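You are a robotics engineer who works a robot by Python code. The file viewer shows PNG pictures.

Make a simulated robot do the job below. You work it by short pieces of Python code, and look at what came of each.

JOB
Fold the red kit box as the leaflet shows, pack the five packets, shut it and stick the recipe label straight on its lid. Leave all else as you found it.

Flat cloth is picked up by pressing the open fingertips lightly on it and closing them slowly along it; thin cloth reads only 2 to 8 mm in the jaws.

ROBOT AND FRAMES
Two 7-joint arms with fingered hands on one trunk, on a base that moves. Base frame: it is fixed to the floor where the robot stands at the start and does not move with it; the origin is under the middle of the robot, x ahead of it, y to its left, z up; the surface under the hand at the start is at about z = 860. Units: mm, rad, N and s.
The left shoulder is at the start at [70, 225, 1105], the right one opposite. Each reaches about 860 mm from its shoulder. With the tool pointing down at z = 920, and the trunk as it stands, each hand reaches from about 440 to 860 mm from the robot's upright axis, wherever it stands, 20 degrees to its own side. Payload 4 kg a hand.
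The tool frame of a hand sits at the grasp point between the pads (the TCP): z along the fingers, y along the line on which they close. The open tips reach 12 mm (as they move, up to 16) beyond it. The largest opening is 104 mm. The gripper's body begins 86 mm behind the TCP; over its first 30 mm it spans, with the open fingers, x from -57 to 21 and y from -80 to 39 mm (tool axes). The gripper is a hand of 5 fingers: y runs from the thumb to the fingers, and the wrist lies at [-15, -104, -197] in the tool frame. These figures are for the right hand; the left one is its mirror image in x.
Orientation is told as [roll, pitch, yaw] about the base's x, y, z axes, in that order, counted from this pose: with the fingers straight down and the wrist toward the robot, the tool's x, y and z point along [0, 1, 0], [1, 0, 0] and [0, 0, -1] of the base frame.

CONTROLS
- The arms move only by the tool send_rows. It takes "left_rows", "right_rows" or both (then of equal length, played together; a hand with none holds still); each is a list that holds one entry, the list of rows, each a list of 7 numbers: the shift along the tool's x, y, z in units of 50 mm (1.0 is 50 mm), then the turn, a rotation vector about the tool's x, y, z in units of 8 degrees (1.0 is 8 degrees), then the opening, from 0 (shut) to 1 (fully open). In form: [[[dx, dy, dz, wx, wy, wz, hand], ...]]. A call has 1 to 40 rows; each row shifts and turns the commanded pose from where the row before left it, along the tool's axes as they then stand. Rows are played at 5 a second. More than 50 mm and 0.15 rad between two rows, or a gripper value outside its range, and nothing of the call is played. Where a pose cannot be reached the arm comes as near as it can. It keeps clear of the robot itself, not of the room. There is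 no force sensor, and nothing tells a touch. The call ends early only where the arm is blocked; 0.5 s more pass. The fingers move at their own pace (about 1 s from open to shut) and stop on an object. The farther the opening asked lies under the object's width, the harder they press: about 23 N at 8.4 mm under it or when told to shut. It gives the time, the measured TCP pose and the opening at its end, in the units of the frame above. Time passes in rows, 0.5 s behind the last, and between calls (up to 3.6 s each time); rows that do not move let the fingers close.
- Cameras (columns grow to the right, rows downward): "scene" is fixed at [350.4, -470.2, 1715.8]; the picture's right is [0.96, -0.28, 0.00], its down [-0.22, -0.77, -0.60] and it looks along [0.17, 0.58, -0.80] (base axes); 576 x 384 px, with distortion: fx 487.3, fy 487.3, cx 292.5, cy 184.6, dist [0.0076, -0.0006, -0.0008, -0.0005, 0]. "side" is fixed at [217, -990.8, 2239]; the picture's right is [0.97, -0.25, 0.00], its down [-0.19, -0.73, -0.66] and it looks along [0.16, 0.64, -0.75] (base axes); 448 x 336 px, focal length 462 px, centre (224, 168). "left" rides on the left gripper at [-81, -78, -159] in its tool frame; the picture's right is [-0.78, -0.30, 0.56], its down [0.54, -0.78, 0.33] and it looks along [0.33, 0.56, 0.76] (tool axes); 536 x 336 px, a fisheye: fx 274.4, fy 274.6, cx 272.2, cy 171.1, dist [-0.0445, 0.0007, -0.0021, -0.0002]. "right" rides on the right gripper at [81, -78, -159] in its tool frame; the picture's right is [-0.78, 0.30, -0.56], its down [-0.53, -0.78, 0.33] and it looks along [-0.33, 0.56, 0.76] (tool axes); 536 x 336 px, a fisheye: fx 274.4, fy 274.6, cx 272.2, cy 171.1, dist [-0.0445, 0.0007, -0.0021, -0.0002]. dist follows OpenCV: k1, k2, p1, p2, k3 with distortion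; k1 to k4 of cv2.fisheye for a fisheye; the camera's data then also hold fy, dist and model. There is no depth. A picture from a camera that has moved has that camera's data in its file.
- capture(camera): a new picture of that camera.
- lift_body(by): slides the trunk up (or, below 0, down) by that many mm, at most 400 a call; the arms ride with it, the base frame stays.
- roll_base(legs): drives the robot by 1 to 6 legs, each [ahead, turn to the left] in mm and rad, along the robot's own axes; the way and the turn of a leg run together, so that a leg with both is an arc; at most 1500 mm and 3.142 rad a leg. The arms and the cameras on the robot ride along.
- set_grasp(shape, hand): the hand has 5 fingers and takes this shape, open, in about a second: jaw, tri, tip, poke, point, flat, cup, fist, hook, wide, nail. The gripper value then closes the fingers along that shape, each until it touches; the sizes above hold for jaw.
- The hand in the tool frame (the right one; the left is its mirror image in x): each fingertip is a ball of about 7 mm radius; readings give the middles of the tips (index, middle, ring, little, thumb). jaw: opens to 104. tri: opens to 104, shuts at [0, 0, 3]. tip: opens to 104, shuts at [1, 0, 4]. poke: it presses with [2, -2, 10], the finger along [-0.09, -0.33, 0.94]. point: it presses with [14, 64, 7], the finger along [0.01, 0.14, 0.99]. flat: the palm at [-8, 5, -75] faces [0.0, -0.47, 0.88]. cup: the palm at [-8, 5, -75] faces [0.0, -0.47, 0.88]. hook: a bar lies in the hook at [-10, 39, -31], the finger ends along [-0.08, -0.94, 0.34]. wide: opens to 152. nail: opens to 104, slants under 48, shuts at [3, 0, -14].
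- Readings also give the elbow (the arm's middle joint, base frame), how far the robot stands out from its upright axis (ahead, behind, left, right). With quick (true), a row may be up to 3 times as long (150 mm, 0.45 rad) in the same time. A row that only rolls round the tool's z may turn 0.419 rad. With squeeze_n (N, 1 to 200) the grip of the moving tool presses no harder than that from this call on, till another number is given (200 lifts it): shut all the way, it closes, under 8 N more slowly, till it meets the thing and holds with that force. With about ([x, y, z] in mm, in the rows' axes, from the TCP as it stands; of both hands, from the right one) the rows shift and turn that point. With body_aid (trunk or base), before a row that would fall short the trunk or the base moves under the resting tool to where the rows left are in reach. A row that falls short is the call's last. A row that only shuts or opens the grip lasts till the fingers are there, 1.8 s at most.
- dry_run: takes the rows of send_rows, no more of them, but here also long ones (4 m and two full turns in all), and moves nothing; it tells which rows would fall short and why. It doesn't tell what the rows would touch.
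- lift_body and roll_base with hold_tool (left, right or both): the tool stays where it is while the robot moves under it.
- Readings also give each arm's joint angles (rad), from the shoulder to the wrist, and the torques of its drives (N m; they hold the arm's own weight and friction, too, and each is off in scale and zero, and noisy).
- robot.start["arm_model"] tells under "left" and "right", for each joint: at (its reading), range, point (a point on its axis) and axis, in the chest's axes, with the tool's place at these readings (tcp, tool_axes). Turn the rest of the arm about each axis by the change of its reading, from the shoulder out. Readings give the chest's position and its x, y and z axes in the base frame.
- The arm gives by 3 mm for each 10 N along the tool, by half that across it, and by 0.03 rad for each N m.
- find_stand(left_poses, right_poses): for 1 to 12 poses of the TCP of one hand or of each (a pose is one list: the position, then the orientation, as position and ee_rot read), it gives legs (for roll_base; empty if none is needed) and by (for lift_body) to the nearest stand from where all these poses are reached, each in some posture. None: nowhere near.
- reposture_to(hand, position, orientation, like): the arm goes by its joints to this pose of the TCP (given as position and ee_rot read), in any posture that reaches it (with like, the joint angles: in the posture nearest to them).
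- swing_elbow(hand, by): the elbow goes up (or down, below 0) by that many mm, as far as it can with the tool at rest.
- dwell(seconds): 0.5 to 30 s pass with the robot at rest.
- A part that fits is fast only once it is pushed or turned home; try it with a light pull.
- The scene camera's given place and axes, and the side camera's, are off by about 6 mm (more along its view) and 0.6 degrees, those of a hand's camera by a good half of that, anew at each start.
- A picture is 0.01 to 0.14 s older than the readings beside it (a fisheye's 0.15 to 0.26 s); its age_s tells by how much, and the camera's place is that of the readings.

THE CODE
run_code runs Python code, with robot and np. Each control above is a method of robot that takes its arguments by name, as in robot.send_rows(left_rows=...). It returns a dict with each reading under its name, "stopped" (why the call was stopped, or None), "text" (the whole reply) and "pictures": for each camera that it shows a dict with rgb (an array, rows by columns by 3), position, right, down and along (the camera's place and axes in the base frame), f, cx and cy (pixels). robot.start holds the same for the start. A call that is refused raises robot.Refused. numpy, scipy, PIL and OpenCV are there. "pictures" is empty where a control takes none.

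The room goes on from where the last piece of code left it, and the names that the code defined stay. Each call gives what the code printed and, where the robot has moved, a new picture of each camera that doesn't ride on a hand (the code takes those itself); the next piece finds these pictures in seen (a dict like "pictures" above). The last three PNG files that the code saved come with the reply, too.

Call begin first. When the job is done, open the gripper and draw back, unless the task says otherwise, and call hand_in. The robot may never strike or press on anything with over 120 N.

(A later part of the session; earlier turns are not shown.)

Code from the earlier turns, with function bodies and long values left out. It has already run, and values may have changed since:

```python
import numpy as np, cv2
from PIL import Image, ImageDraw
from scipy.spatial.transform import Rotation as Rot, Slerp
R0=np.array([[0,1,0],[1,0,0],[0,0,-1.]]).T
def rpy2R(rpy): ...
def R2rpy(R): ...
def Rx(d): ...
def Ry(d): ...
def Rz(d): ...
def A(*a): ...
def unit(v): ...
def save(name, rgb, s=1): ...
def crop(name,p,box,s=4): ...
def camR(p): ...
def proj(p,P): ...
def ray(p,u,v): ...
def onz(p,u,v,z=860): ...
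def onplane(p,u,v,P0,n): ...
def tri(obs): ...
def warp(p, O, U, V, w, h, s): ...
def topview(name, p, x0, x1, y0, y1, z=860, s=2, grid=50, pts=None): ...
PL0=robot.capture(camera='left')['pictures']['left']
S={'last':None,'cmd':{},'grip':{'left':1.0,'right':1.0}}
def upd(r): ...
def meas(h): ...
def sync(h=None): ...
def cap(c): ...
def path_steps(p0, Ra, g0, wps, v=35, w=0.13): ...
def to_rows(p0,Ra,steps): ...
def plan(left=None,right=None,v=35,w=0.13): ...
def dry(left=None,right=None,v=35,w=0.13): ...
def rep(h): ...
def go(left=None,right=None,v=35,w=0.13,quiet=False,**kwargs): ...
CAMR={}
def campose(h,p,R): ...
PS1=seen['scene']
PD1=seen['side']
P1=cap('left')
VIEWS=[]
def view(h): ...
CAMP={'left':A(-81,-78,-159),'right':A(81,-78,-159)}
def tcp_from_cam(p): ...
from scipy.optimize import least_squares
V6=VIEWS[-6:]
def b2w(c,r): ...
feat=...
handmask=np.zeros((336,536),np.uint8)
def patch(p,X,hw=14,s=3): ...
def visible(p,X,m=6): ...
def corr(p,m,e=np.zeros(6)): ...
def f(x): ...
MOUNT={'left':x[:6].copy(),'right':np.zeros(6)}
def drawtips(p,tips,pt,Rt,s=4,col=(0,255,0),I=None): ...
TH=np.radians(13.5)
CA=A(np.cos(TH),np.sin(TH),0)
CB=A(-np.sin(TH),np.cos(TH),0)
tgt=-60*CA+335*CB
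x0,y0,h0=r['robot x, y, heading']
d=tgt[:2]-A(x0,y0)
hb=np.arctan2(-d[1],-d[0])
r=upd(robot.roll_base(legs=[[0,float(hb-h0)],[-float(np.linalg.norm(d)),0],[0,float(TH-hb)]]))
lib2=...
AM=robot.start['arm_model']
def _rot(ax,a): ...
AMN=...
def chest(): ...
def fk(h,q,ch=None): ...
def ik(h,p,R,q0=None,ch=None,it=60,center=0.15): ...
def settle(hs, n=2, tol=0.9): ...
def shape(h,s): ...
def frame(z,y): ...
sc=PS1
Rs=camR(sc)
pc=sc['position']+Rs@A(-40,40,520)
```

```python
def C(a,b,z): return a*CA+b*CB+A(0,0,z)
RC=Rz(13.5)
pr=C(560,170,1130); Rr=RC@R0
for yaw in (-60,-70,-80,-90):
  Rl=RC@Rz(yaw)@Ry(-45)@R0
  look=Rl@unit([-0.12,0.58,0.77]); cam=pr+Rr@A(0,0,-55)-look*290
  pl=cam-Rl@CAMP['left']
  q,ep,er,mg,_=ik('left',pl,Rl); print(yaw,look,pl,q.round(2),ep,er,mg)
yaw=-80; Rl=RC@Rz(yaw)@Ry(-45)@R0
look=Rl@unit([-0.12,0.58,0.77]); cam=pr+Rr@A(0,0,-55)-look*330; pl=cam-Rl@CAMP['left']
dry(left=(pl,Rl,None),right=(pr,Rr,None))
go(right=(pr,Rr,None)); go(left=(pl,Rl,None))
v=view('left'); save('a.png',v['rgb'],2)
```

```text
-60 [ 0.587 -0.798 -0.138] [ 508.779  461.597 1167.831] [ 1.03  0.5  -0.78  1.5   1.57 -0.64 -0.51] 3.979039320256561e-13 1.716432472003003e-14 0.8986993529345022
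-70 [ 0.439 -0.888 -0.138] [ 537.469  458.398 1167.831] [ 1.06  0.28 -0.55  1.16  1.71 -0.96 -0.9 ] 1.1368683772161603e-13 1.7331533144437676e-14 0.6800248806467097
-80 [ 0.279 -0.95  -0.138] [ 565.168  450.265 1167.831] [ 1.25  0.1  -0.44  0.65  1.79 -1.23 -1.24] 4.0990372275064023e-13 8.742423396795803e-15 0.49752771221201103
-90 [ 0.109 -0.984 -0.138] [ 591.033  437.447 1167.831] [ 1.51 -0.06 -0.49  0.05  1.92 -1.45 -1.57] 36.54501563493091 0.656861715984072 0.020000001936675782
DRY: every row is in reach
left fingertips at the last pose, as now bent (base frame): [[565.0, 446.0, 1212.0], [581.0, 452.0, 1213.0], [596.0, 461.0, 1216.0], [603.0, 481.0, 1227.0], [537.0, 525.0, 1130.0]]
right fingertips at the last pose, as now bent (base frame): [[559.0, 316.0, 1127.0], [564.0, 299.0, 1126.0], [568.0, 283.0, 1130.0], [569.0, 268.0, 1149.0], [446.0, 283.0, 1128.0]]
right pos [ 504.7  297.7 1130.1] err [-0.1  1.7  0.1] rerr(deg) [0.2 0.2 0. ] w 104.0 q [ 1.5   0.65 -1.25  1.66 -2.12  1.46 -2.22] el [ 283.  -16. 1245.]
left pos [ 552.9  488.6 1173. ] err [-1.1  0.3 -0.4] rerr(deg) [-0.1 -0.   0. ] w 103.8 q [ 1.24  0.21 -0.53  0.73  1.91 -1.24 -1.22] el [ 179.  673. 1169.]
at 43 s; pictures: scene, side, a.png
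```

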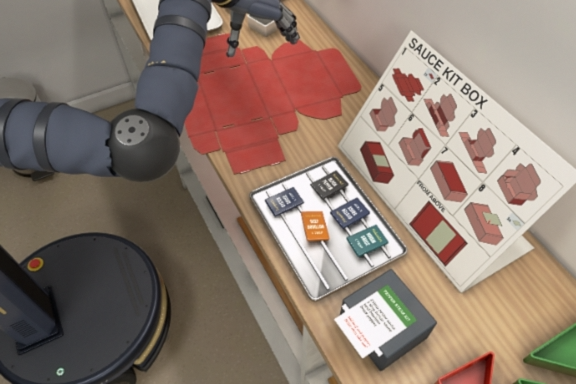

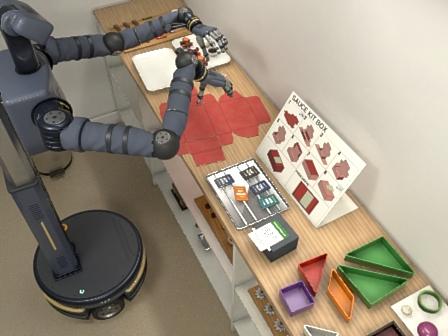

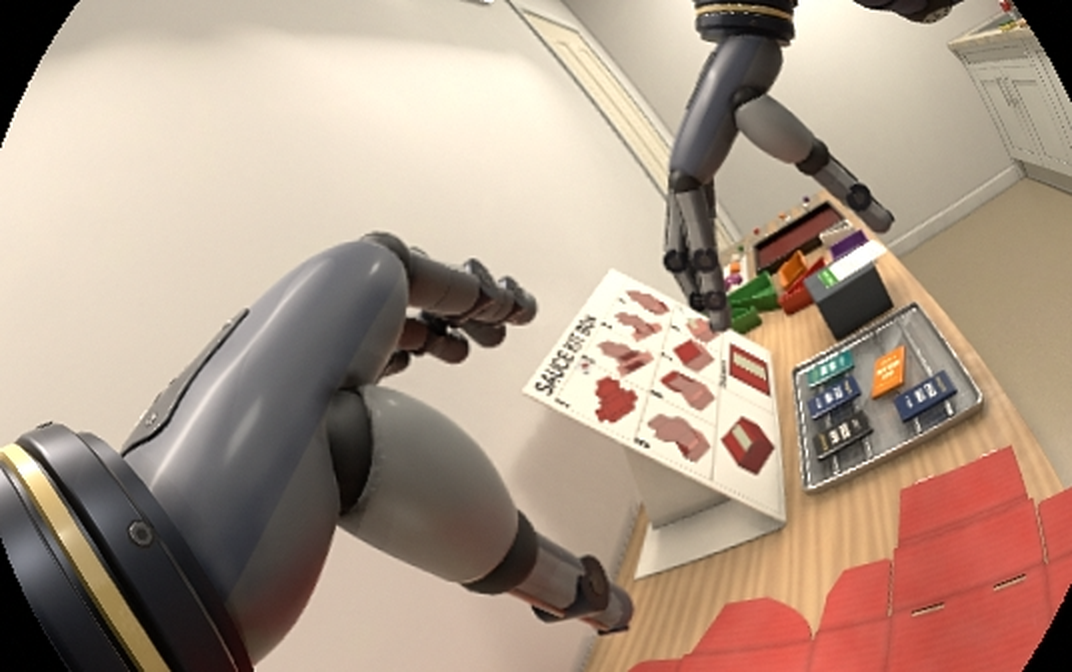

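```python
go(left=(pl-40*CB+A(0,0,10),Rl,None))
def sideview(v,h='right',x=0,s=2.6):
    pt,Rt=meas(h)
    im=warp(v,pt+Rt@A(x,125,-160),-Rt[:,1],Rt[:,2],235,190,s)
    I=Image.fromarray(im); D=ImageDraw.Draw(I,'RGBA')
    for y in range(-100,126,25): D.line([((125-y)*s,0),((125-y)*s,I.height)],fill=(0,0,255,50 if y else 140)); D.text(((125-y)*s+1,0),str(y),fill=(255,0,0,255))
    for z in range(-150,30,25): D.line([(0,(z+160)*s),(I.width,(z+160)*s)],fill=(0,0,255,50 if z else 140)); D.text((0,(z+160)*s),str(z),fill=(255,0,0,255))
    for t in S['last'][h+'_fingertips']:
        a,b=(125-t[1])*s,(t[2]+160)*s; D.ellipse([a-7*s,b-7*s,a+7*s,b+7*s],outline=(0,255,0,255))
    return np.asarray(I)
ims=[];TIPS={}
for s_,g in [('jaw',1),('jaw',0),('wide',1),('point',1),('poke',1),('flat',1),('nail',1),('nail',0.45),('nail',0),('tip',0),('tri',0.3),('hook',1)]:
    if S['last']['right_shape']!=s_: shape('right',s_)
    if g!=1: go(right=(None,None,g),quiet=True); upd(robot.dwell(seconds=0.6))
    v=view('left'); ims.append(sideview(v)); TIPS[(s_,g)]=S['last']['right_fingertips']; print(s_,g,S['last']['right_gripper_width'],TIPS[(s_,g)])
save('a.png',np.vstack([np.hstack(ims[0:3]),np.hstack(ims[3:6])]))
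save('b.png',np.vstack([np.hstack(ims[6:9]),np.hstack(ims[9:12])]))
```

```text
left pos [ 562.4  450.1 1184.1] err [-1.   0.7  0.7] rerr(deg) [-0.1 -0.1  0.1] w 103.8 q [ 1.27  0.14 -0.54  0.7   1.88 -1.19 -1.2 ] el [ 193.  650. 1176.]
jaw 1 104.0 [[5.7, 58.8, 2.6], [-10.6, 58.3, 4.6], [-28.2, 58.6, 0.0], [-42.0, 56.2, -19.3], [0.1, -58.1, 1.9]]
jaw 0 0.0 [[4.3, 4.2, 4.9], [-10.9, 2.4, 2.7], [-27.1, 3.6, -0.3], [-42.5, 4.9, -12.2], [-1.8, 0.3, 1.0]]
wide 1 145.4 [[6.2, 77.9, -11.1], [-12.3, 81.8, -12.4], [-28.4, 80.2, -13.4], [-47.7, 71.1, -30.0], [-0.4, -79.4, -11.2]]
point 1 0.0 [[14.4, 66.4, -1.7], [-9.0, -7.6, -53.0], [-24.4, -10.7, -56.6], [-38.4, -10.4, -61.3], [18.3, 32.9, -26.4]]
poke 1 0.0 [[1.8, 2.7, 4.4], [-9.1, -2.7, -44.7], [-24.6, -7.2, -48.8], [-38.0, -7.7, -56.2], [10.9, 0.0, -37.5]]
flat 1 0.0 [[10.1, 92.6, -19.2], [-11.1, 103.5, -17.5], [-31.8, 89.0, -15.6], [-56.6, 66.7, -29.3], [43.0, 55.3, -47.1]]
nail 1 98.0 [[0.4, 57.4, 3.4], [-8.1, -4.1, -42.2], [-25.1, -6.6, -52.1], [-38.3, -8.1, -55.7], [8.6, -53.0, 4.2]]
nail 0.45 46.1 [[1.3, 29.7, -13.9], [-9.2, -4.0, -47.7], [-25.2, -6.7, -54.4], [-36.1, -9.3, -62.5], [1.3, -31.3, -15.1]]
nail 0 0.1 [[4.1, 3.1, -14.0], [-9.3, -4.0, -52.5], [-24.6, -6.9, -60.5], [-36.5, -6.5, -65.9], [3.0, -7.0, -14.4]]
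tip 0 16.0 [[0.2, 24.1, 3.8], [-8.5, -4.4, -47.4], [-24.8, -7.9, -55.2], [-36.3, -7.6, -62.3], [0.9, -8.4, 3.0]]
tri 0.3 30.4 [[8.2, 22.8, 4.7], [-9.4, 23.4, 3.4], [-24.8, -7.9, -55.2], [-36.7, -8.0, -61.0], [-0.4, -23.5, 2.9]]
hook 1 39.8 [[7.2, 34.9, -14.8], [-9.4, 40.0, -7.4], [-28.2, 33.0, -14.3], [-48.4, 24.0, -29.5], [49.6, 49.2, -41.9]]
at 74 s; pictures: scene, side, a.png, b.png
```

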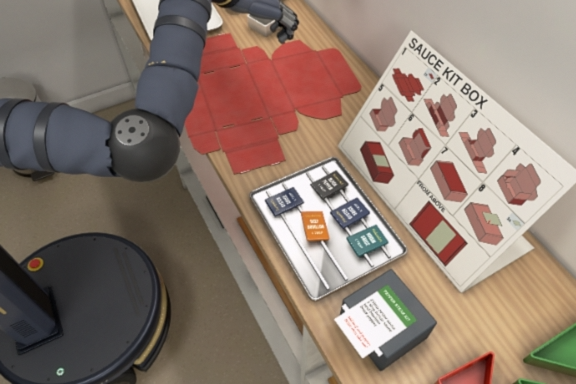

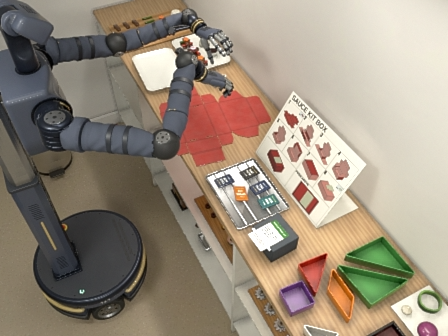

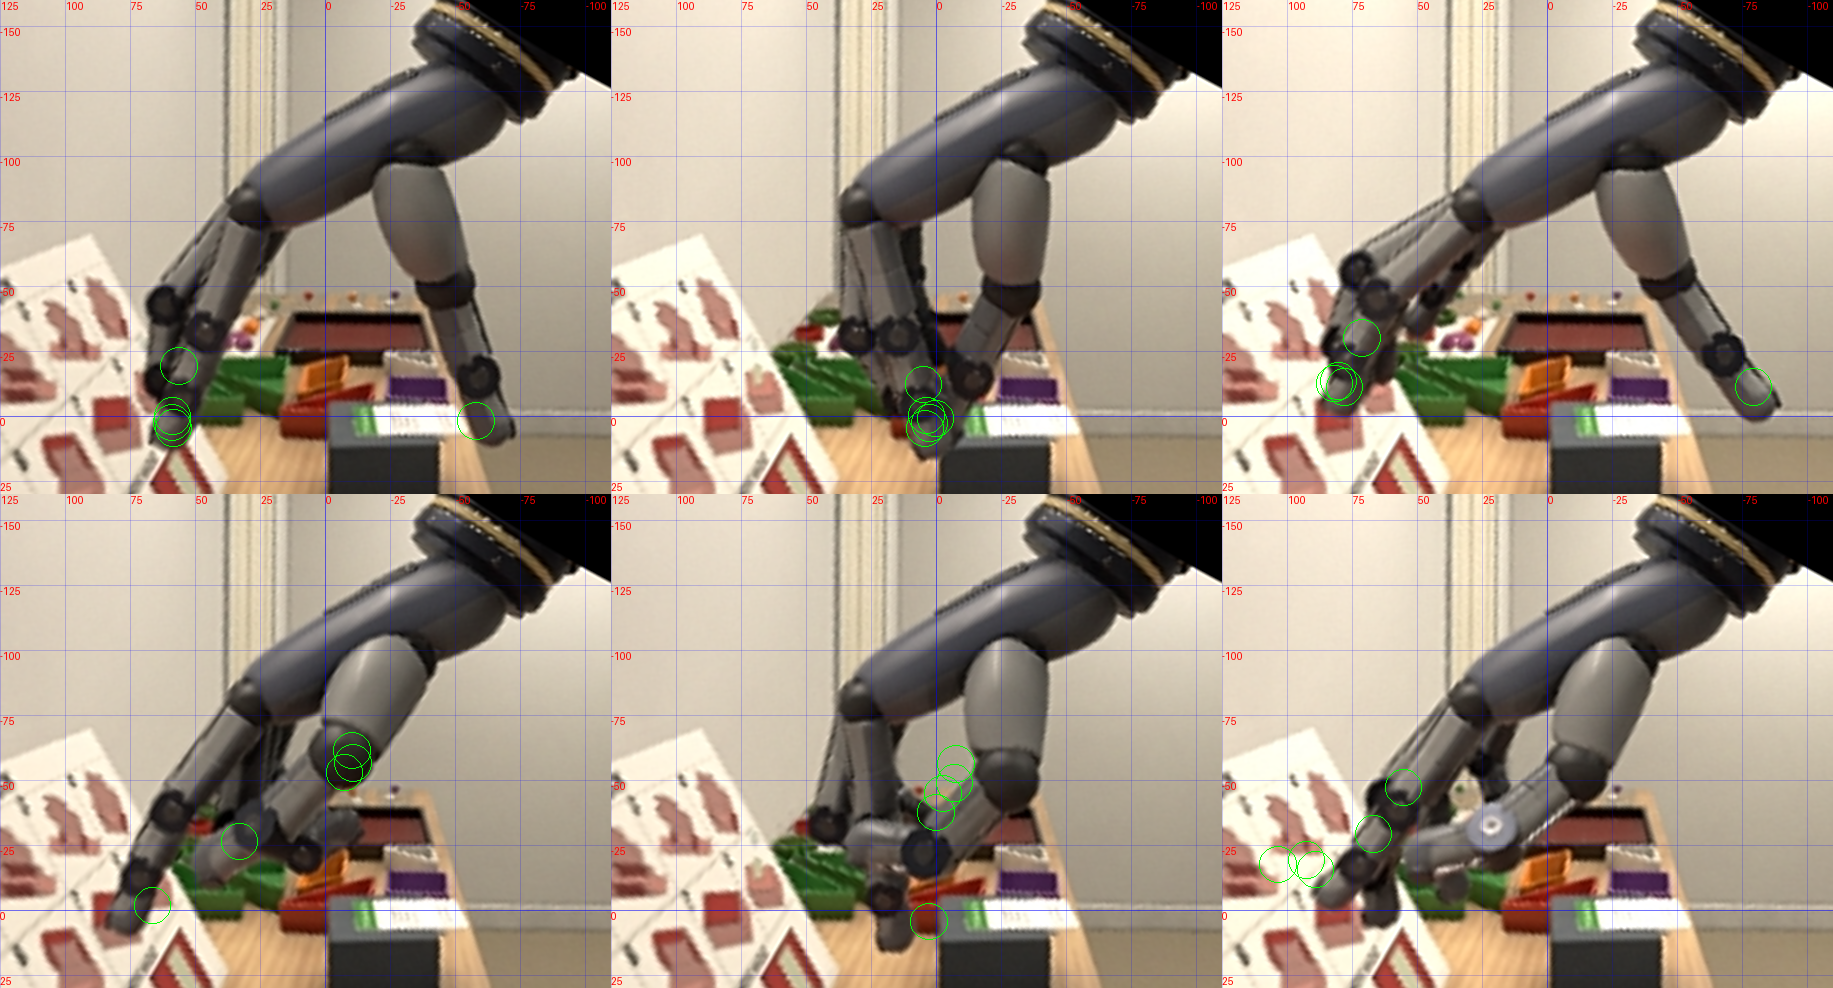

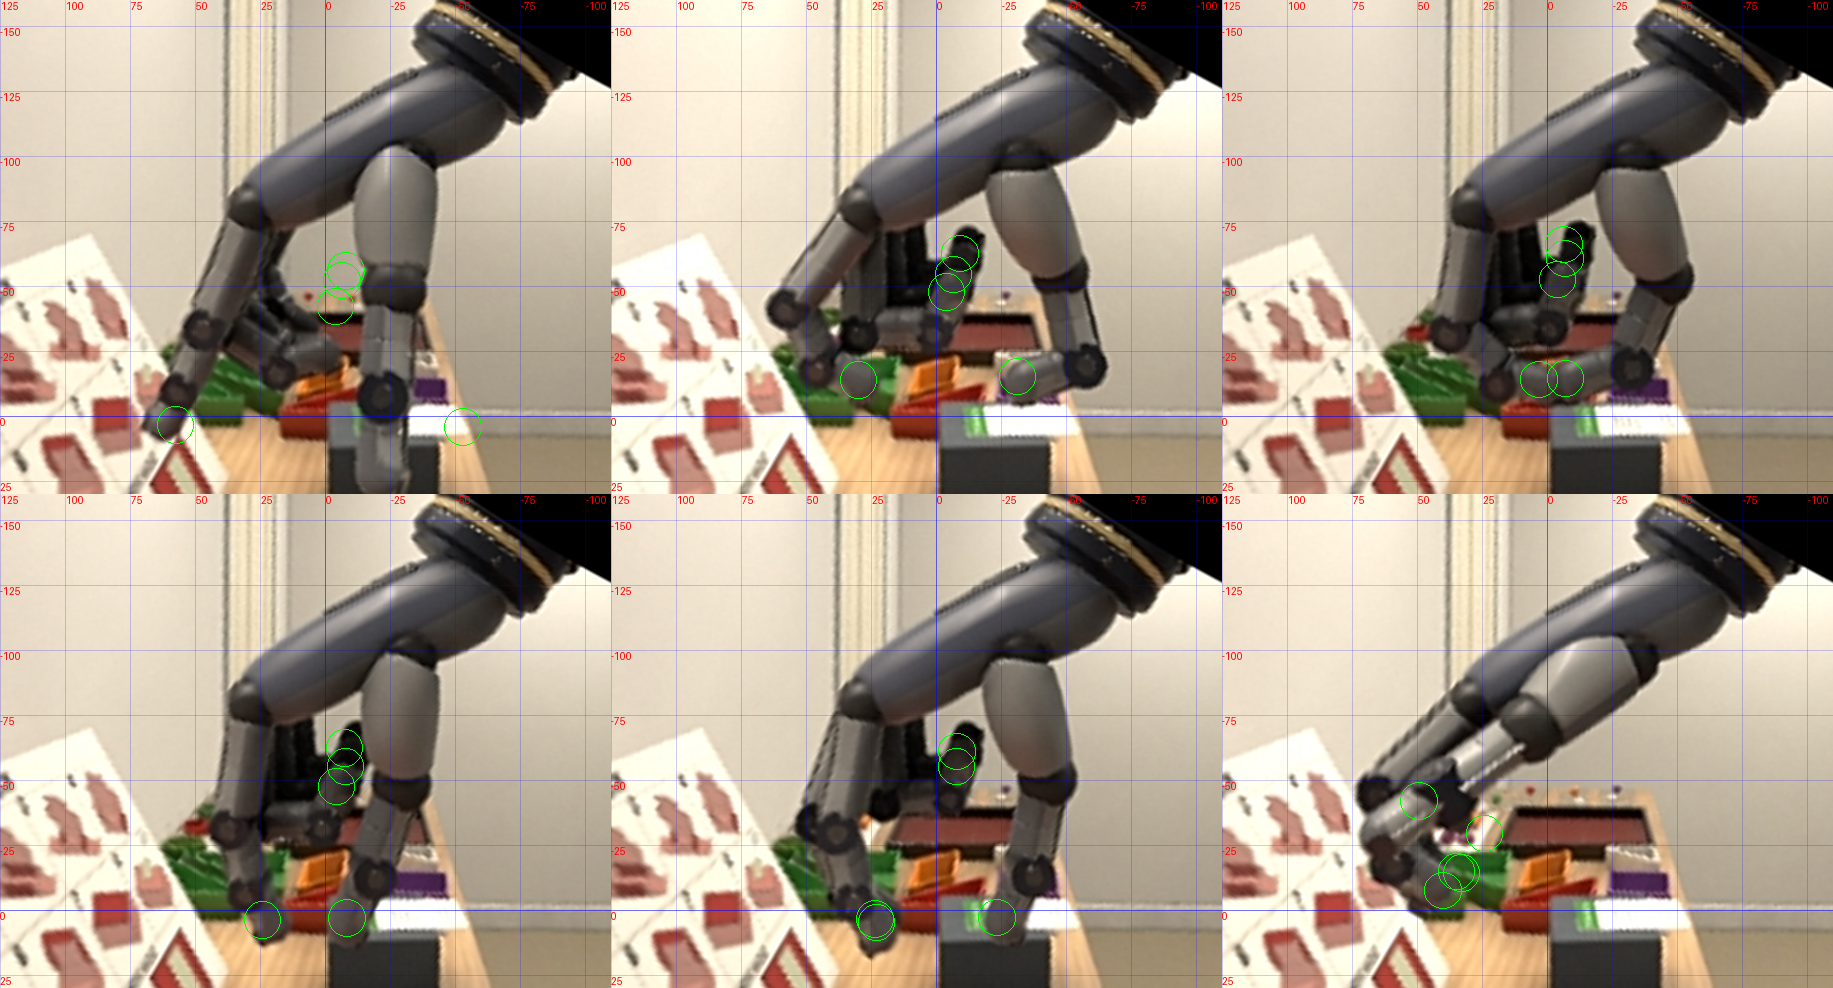

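```python
shape('right','jaw'); go(right=(None,None,1))
def HR(h,yaw=0,pitch=0,roll=0):
    # yaw inward positive, pitch: fingers forward/up positive, roll: top of hand outward positive (deg), relative to the counter
    s=1 if h=='right' else -1
    return RC@Rz(s*yaw)@Ry(-pitch)@Rx(s*roll)@R0
PARK={'left':(C(470,640,1150),HR('left',10)),'right':(C(470,20,1150),HR('right',10))}
go(right=(*PARK['right'],None))
def lookpose(h,X,R,dist,uv=None):
    if uv is None: uv=(0.33,-0.12) if h=='left' else (-0.33,-0.12)
    d=R@CAMR[h]@unit([uv[0],uv[1],1]); return X-d*dist-R@CAMP[h]
XB=A(545,420,861)
n0=len(VIEWS)
cands=[(75,0,0,330),(50,-15,0,330),(20,-10,15,330),(-15,-10,0,340),(-10,15,-10,330),(30,20,0,340),(65,20,15,340)]
for h in ['left','right']:
    for yaw,pit,rol,d in cands:
        R=HR(h,yaw,pit,rol); p=lookpose(h,XB+(A(0,0,0) if h=='left' else A(-20,40,0)),R,d)
        q,ep,er,mg,_=ik(h,p,R); print(h,yaw,pit,rol,p.round(),round(ep),round(mg,2),q.round(2))
```

```text
right pos [ 504.5  296.7 1130.6] err [-0.3  0.7  0.6] rerr(deg) [0.2 0.2 0. ] w 99.0 q [ 1.5   0.65 -1.25  1.66 -2.12  1.46 -2.22] el [ 280.  -11. 1242.]
right pos [ 452.3  128.7 1146.7] err [-0.  -0.5 -3.3] rerr(deg) [-0.  -0.1 -0.1] w 99.0 q [ 1.43  1.19 -1.12  1.93 -1.83  1.32 -2.62] el [ 172. -154. 1245.]
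left 75 0 0 [568. 539. 984.] 19 0.32 [ 1.34  0.06 -0.92  0.35  1.47 -1.26 -1.16]
left 50 -15 0 [ 544.  517. 1004.] 0 0.45 [ 1.41  0.04 -1.17  0.53  1.31 -1.27 -0.42]
left 20 -10 15 [483. 534. 975.] 0 0.84 [ 1.17  0.45 -1.12  1.24  1.17 -1.17  0.47]
left -15 -10 0 [ 443.  452. 1008.] 0 0.42 [ 1.4   0.26 -1.44  1.45  0.92 -1.58  1.45]
left -10 15 -10 [409. 420. 967.] 0 0.26 [ 0.56 -0.12 -0.84  1.66 -0.53 -1.75  0.82]
left 30 20 0 [435. 533. 951.] 0 0.7 [ 0.62  0.59 -0.78  1.81  0.51 -0.88  0.4 ]
left 65 20 15 [549. 589. 928.] 37 0.32 [ 1.14  0.21 -0.63  0.35  1.7  -1.29 -1.29]
right 75 0 0 [599. 365. 984.] 11 0.02 [ 1.54  0.12 -2.55  0.36 -2.84 -1.09 -1.64]
right 50 -15 0 [ 567.  374. 1004.] 81 0.02 [ 1.74  0.45 -1.97  1.15 -1.53  0.88 -2.98]
right 20 -10 15 [521. 331. 975.] 0 0.24 [ 1.38  0.57 -1.49  1.25 -1.64  0.97 -2.76]
right -15 -10 0 [ 449.  386. 1008.] 0 0.67 [ 1.65  0.36 -1.79  1.56 -1.98  1.33 -1.62]
right -10 15 -10 [403. 399. 967.] 0 0.43 [ 1.71  0.13 -2.13  1.82 -2.39  1.51 -1.12]
right 30 20 0 [478. 310. 951.] 0 0.3 [ 1.09  0.87 -1.43  1.81 -2.56  0.55 -2.36]
right 65 20 15 [605. 312. 928.] 46 0.09 [ 1.42  0.25 -2.47  0.35 -2.73 -1.23 -1.6 ]
at 78 s; pictures: scene, side
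```

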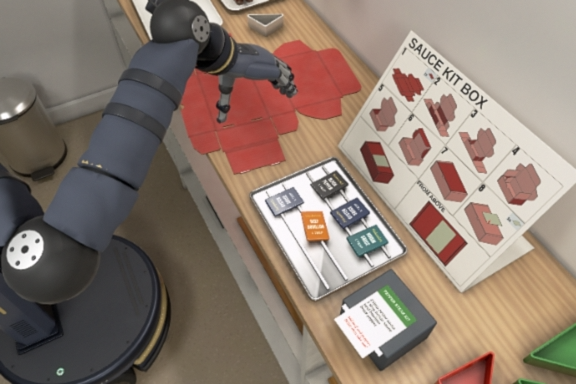

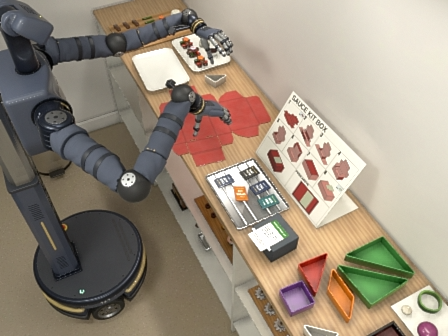

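```python
go(left=(*PARK['left'],None))
p,R=PARK['right']; q,ep,er,mg,_=ik('right',p,R,q0=[1.4,1.1,-1.0,1.9,1.3,-1.3,0.5]); print(q,ep,er)
try:
    r=upd(robot.reposture_to(hand='right',position=[float(a) for a in p],orientation=[float(a) for a in R2rpy(R)],like=[float(a) for a in q]))
    print(r['stopped']); rep('right'); sync('right')
except robot.Refused as e: print('refused',e)
```

```text
left pos [ 305.6  731.7 1151.8] err [-2.  -0.3  1.8] rerr(deg) [-0.1 -0.   0.3] w 103.8 q [ 1.16  1.18 -0.77  2.01  1.24 -1.48  0.57] el [ -48.  874. 1216.]
[ 1.463  1.186 -1.15   1.923  1.324 -1.323  0.523] 4.1382633578908315e-13 2.0274978430253723e-14
None
right pos [ 452.8  128.8 1150. ] err [ 0.5 -0.4  0. ] rerr(deg) [-0.4 -0.1 -0.3] w 99.0 q [ 1.41  1.17 -1.08  1.93  1.3  -1.36  0.52] el [ 178. -154. 1240.]
at 86 s; pictures: scene, side
```

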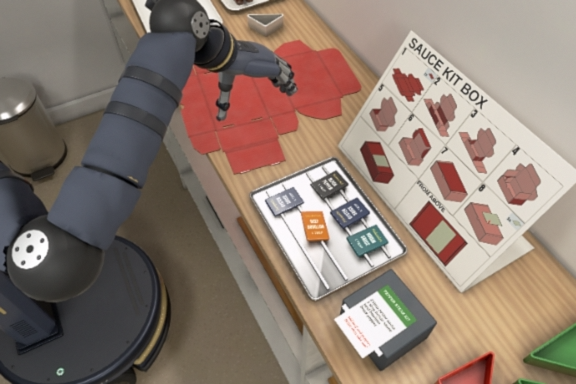

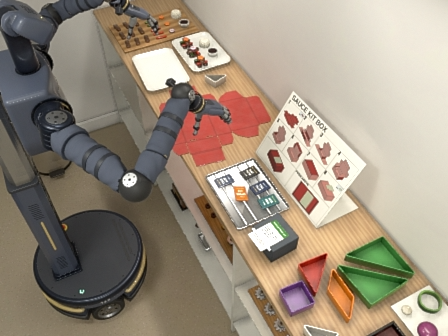

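```python
upd(robot.lift_body(by=-60)); sync()
PARK={'left':(C(470,660,1120),HR('left',10)),'right':(C(470,0,1120),HR('right',10))}
go(left=(*PARK['left'],None),right=(*PARK['right'],None),quiet=True)
CAL={'left':[],'right':[]}
cands=[(20,-10,15,330),(50,-15,0,330),(72,0,0,330),(30,20,0,345),(-10,10,-10,330),(-20,-10,0,340),(40,0,-15,340)]
for h in ['left','right']:
    for yaw,pit,rol,d in cands:
        R=HR(h,yaw,pit,rol); p=lookpose(h,XB+(A(-15,0,0) if h=='left' else A(-40,60,0)),R,d)
        q,ep,er,mg,_=ik(h,p,R)
        if ep>1 or p[2]<940: print('skip',h,yaw,p,ep); continue
        go(**{h:(p,R,None)},quiet=True); upd(robot.dwell(seconds=0.5))
        CAL[h].append(view(h))
    go(**{h:(*PARK[h],None)})
for h,n in (('left','a.png'),('right','b.png')):
    ims=[v['rgb'] for v in CAL[h]]; ims+=[ims[0]*0]*(9-len(ims))
    save(n,np.vstack([np.hstack(ims[0:3]),np.hstack(ims[3:6]),np.hstack(ims[6:9])]))
```

```text
left pos [ 303.4  752.6 1117.8] err [ 0.5  1.1 -2.2] rerr(deg) [-0.1 -0.1  0.1] w 103.8 q [ 1.22  1.2  -0.76  1.94  1.3  -1.5   0.49] el [ -49.  875. 1164.]
right pos [ 454.8  108.2 1120.7] err [-2.2 -1.5  0.7] rerr(deg) [0.4 0.2 0.3] w 99.0 q [ 1.29  1.15 -0.84  1.87  1.33 -1.47  0.42] el [ 180. -149. 1170.]
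at 125 s; pictures: scene, side, a.png, b.png
```

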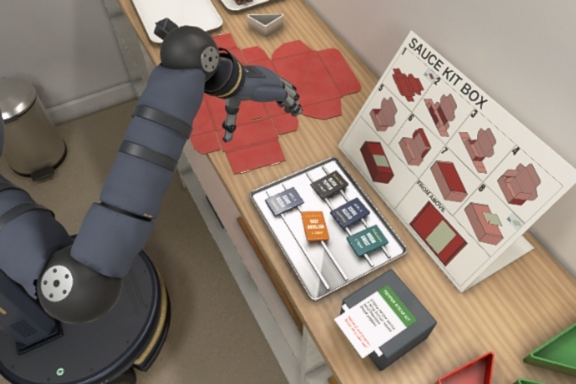

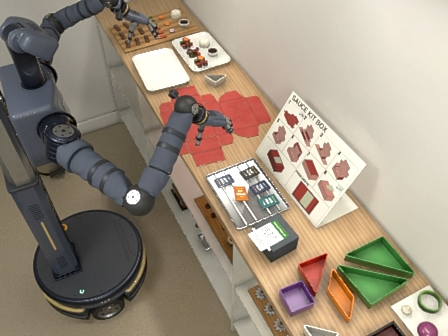

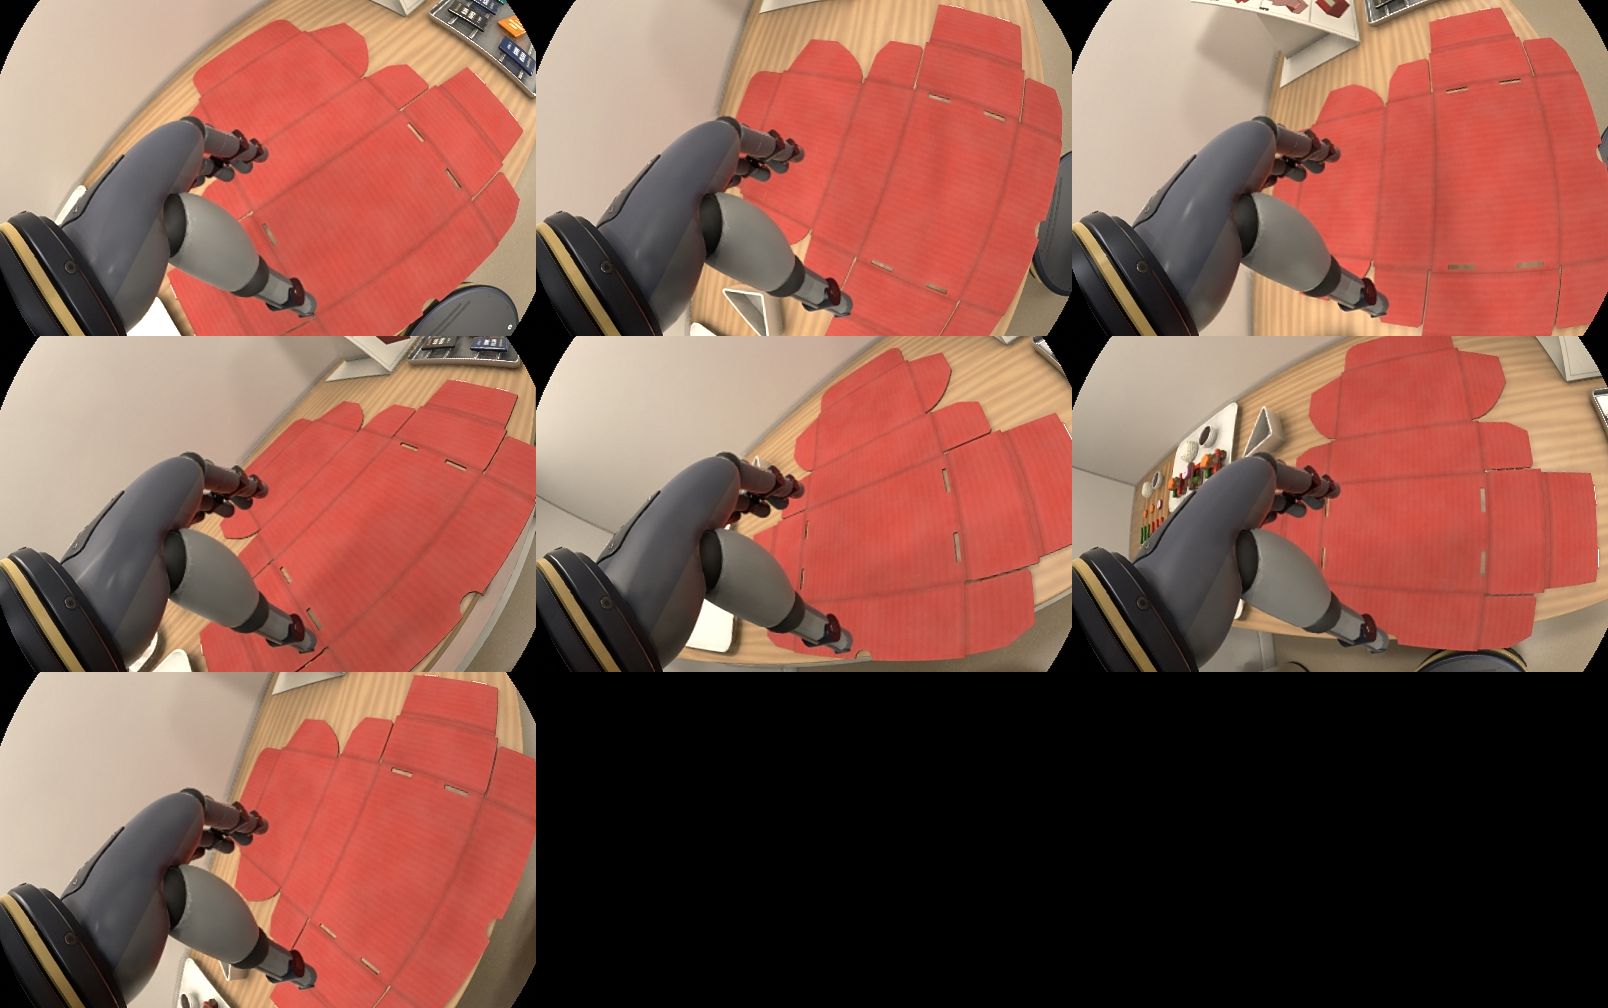

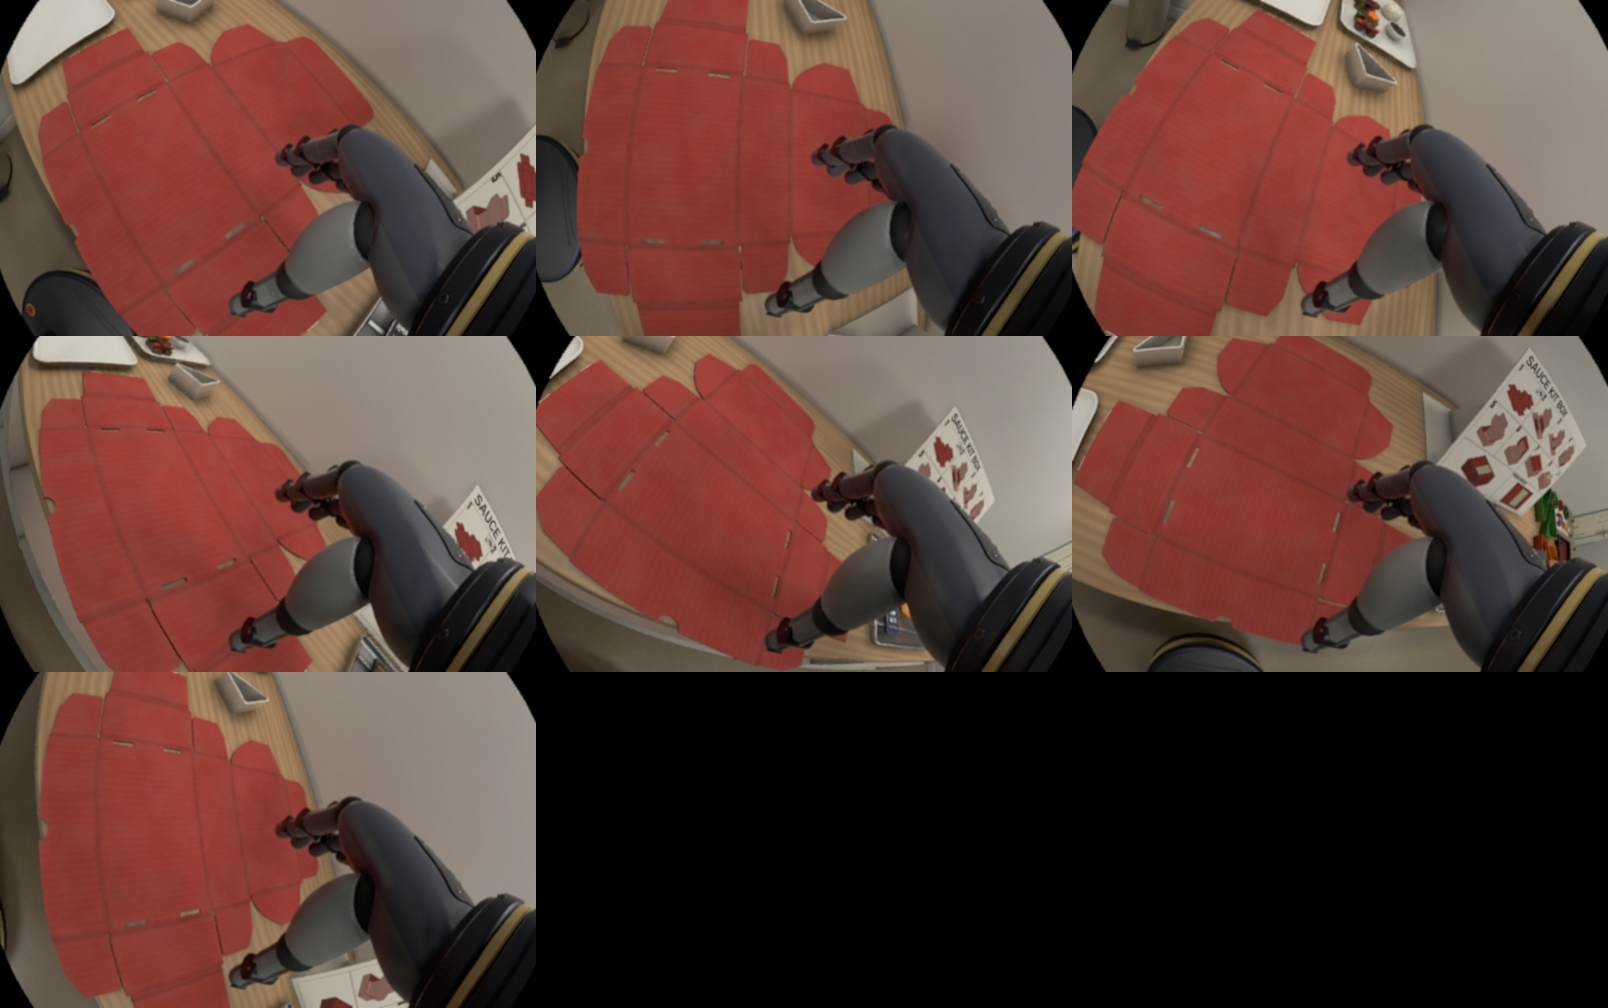

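```python
def visible(p,X,m=6):
    uv=proj(p,[X+A(a,b,0) for a in (-m,m) for b in (-m,m)])
    H,W=p['rgb'].shape[:2]
    for u,v in uv:
        if not(3<u<W-3 and 3<v<H-3): return False
        if p.get('model')=='fisheye':
            if np.hypot(u-272,v-171)>270: return False
            uu=int(u) if p['hand']=='left' else min(535,int(544-u))
            if handmask[int(v),uu]: return False
    return True
P1['hand']='left'; PL0['hand']='left'; PS1['hand']='scene'; PD1['hand']='side'
allv=[P1]+V6+[PL0]+CAL['left']+CAL['right']+[PS1,PD1]; old=[1]*8+[0]*(len(allv)-8)
obs=[]
for k,(c,r) in feat.items():
    X=b2w(c,r)
    if not visible(P1,X) or k in('leaf','notch','ffR1'): continue
    hw=18 if k.startswith('slot') else 11
    T=patch(P1,X,hw)
    for j,p in enumerate(allv):
        if not visible(p,X,hw): continue
        sr=16 if p['hand']!='side' else 26
        I=patch(p,X,hw+sr); Tt=T if p['hand']=='left' else cv2.GaussianBlur(T,(0,0),3)
        res=cv2.matchTemplate(I,Tt,cv2.TM_CCOEFF_NORMED); _,mx,_,loc=cv2.minMaxLoc(res)
        if mx<0.75: continue
        Xm=X+A(sr-loc[1]/3,sr-loc[0]/3,0)
        obs.append((k,j,proj(p,Xm)[0]))
keys=[k for k in feat if sum(o[0]==k for o in obs)>=4]; obs=[o for o in obs if o[0] in keys]
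cams=['left','right','scene','side']; nv=len(allv)
byv=[[ (keys.index(k),uv) for k,jj,uv in obs if jj==j] for j in range(nv)]
def f(x):
    M=x[:24].reshape(4,6); E=x[24:24+6*nv].reshape(-1,6); X=x[24+6*nv:].reshape(-1,3); r=[]
    for j,p in enumerate(allv):
        if not byv[j]: continue
        c=corr(p,M[cams.index(p['hand'])],E[j])
        r.append(((proj(c,X[[a for a,_ in byv[j]]])-np.array([b for _,b in byv[j]]))/0.4).ravel())
    return np.concatenate(r+[(M/np.array([[2.5,2.5,2.5,.3,.3,.3]]*2+[[5,5,8,.6,.6,.6]]*2)).ravel(),(E/A(.6,.6,.6,.08,.08,.08)).ravel()])
x0=np.concatenate([np.zeros(24+6*nv)]+[b2w(*feat[k]) for k in keys])
sol=least_squares(f,x0,loss='soft_l1'); x=sol.x
print(len(obs),np.median(np.abs(sol.fun[:2*len(obs)]))*0.4); print(x[:24].reshape(4,6)); print([len(b) for b in byv]); print(x[24:24+6*nv].reshape(-1,6).round(2))
XP=dict(zip(keys,x[24+6*nv:].reshape(-1,3)))
for k in keys: print(k,XP[k].round(1),sum(o[0]==k for o in obs))
```

```text
374 0.10255710287414388
[[  1.147   0.388   5.948  -0.262  -0.185  -0.543]
 [ -1.039  -2.447   1.133  -0.265   0.493  -0.027]
 [  2.579  -4.282  -3.726  -0.341   0.023  -0.415]
 [  0.71    0.46  -15.796  -0.247   0.057  -0.389]]
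[21, 21, 18, 15, 14, 11, 10, 15, 16, 18, 17, 15, 16, 18, 19, 12, 15, 15, 10, 12, 11, 13, 22, 20]
[[-0.08  0.47  0.48 -0.01 -0.11 -0.  ]
 [-0.35  0.66 -0.68 -0.02 -0.01  0.07]
 [-0.13 -1.64 -0.68  0.03  0.   -0.29]
 [-0.56  1.66 -0.68 -0.02 -0.09 -0.02]
 [ 0.82 -2.7  -0.72  0.06  0.02 -0.06]
 [ 0.08  2.18 -0.98 -0.16  0.04  0.04]
 [ 1.09 -2.46  0.46  0.    0.02 -0.82]
 [ 0.1  -0.56  0.07  0.05  0.01 -0.04]
 [ 0.09  0.56  0.7  -0.03 -0.    0.08]
 [-0.12  0.26  0.1  -0.01 -0.03  0.07]
 [ 0.61 -0.14 -0.46  0.03  0.13 -0.01]
 [-0.03 -0.11  2.25 -0.01 -0.02  0.01]
 [-0.55  0.57  0.06 -0.01 -0.04  0.04]
 [-0.18 -0.15  0.58  0.01  0.02  0.  ]
 [ 0.   -0.75  0.54  0.01  0.05  0.01]
 [ 0.09 -0.41  0.03  0.03 -0.01 -0.03]
 [ 0.92  0.08 -0.02 -0.    0.08 -0.04]
 [-0.4   0.29  0.62 -0.05  0.    0.01]
 [-0.22 -0.02 -0.21  0.01  0.    0.05]
 [-0.17 -0.62 -0.01  0.02 -0.02  0.06]
 [-0.01  0.26 -0.04 -0.08 -0.02  0.01]
 [ 0.07  0.11 -0.13  0.04  0.   -0.06]
 [ 0.03 -0.05 -0.02 -0.01  0.   -0.01]
 [ 0.01  0.01 -0.04 -0.    0.   -0.01]]
tuckR [727.7 379.8 863. ] 19
dustR1 [704.6 318.6 863.5] 17
dustR2 [658.5 316.3 862.9] 17
lidR [600.2 367.9 862.1] 21
bfR1 [595.4 323.5 863.3] 18
bfR2 [584.1 299.3 863.5] 18
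bfR3 [541.9 296.4 862.9] 19
slitBR [532.8 357.4 862.6] 19
swR [535.4 287.1 862.9] 19
inR1 [532.9 216.5 863.6] 14
swR2 [402.9 279.9 862.7] 15
slitFR [395.6 348.7 862. ] 19
slotR1 [499.9 360.2 862.3] 22
slotR2 [428.8 356.  862.1] 19
slotL1 [487.3 564.2 861.9] 15
slotL2 [417.  560.4 861.9] 16
slitBL [520.8 571.1 861.8] 16
lidL [588.7 568.7 861.3] 18
bfL1 [578.8 609.9 863.7] 14
dustL1 [685.3 628.6 863.9] 9
dustL2 [641.8 626.3 863.5] 13
tuckRc [782.2 393.4 863.9] 17
at 125 s; pictures: none, as the robot has not moved
```

```python
for i,c in enumerate(cams): MOUNT[c]=x[:24].reshape(4,6)[i].copy()
def view(h,wait=0.5):
    if wait: upd(robot.dwell(seconds=wait))
    p=dict(cap(h)); p['hand']=h
    if h in('left','right'):
        p['tcp'],p['R']=meas(h); p['tips']=S['last'][h+'_fingertips']
    p['t']=S['last']['t']; p=corr(p,MOUNT[h]); VIEWS.append(p); return p
O=np.mean([XP[k] for k in('slotR1','slotR2','slotL1','slotL2')],0)
U=unit((XP['slotR1']+XP['slotR2']-XP['slotL1']-XP['slotL2'])*A(1,1,0)); Vv=np.cross([0,0,1],U); print(O,U,Vv,np.degrees(np.arctan2(Vv[1],Vv[0])))
for k in keys: print(k,round((XP[k]-O)@U,1),round((XP[k]-O)@Vv,1))
E=x[24:24+6*nv].reshape(-1,6); s=3
acc=np.zeros((500*s,540*s,3)); wt=np.zeros((500*s,540*s,1))
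for j,p in enumerate(allv[:-2]):
    c=corr(p,MOUNT[p['hand']],E[j])
    m=(1-(handmask if p['hand']=='left' else np.roll(handmask[:,::-1],9,1))).astype(np.float32)
    yy,xx=np.mgrid[:336,:536]; m*=np.hypot(xx-272,yy-171)<265; m[:2]=0;m[-2:]=0;m[:,:2]=0;m[:,-2:]=0
    m=cv2.GaussianBlur(cv2.erode(m,np.ones((9,9))),(0,0),2)
    O2=O+A(0,0,0.8)-270*U+345*Vv
    im=warp(c,O2,U,-Vv,540,500,s).astype(float); c2=dict(c); c2['rgb']=m; w=np.clip(warp(c2,O2,U,-Vv,540,500,s),0,1)[...,None]
    ii,jj=np.meshgrid(np.arange(540*s)/s,np.arange(500*s)/s); d=np.linalg.norm(O2+ii[...,None]*U-jj[...,None]*Vv-c['position'],axis=2)
    w=w*((c['position'][2]-862)/d**2*300)[...,None]**6*(1 if p['hand']=='left' else 0.02)
    acc+=im*w*(1 if p['hand']=='left' else 1.3); wt+=w
I=Image.fromarray(np.clip(acc/(wt+1e-12),0,255).astype(np.uint8)); MOS=I.copy(); D=ImageDraw.Draw(I,'RGBA')
for u in range(-250,251,50): D.line([((u+270)*s,0),((u+270)*s,I.height)],fill=(0,255,255,60)); D.text(((u+270)*s+2,2),str(u),fill=(0,0,255,255))
for v in range(-150,340,50): D.line([(0,(345-v)*s),(I.width,(345-v)*s)],fill=(0,255,255,60)); D.text((2,(345-v)*s),str(v),fill=(0,0,255,255))
I.save('a.png')
```

```text
[458.278 460.228 862.048] [ 0.06  -0.998  0.   ] [ 0.998  0.06  -0.   ] 3.41612193690269
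tuckR 96.4 264.2
dustR1 156.1 237.4
dustR2 155.6 191.3
lidR 100.6 136.2
bfR1 144.7 128.8
bfR2 168.1 116.0
bfR3 168.6 73.7
slitBR 107.1 68.3
swR 177.4 66.7
inR1 247.8 60.0
swR2 176.7 -66.0
slitFR 107.6 -69.2
slotR1 102.3 35.6
slotR2 102.3 -35.6
slotL1 -102.0 35.2
slotL2 -102.5 -35.2
slitBL -107.0 69.1
lidL -100.5 136.6
bfL1 -142.2 129.2
dustL1 -154.5 236.7
dustL2 -154.9 193.1
tuckRc 86.0 319.4
at 125 s; pictures: a.png
```

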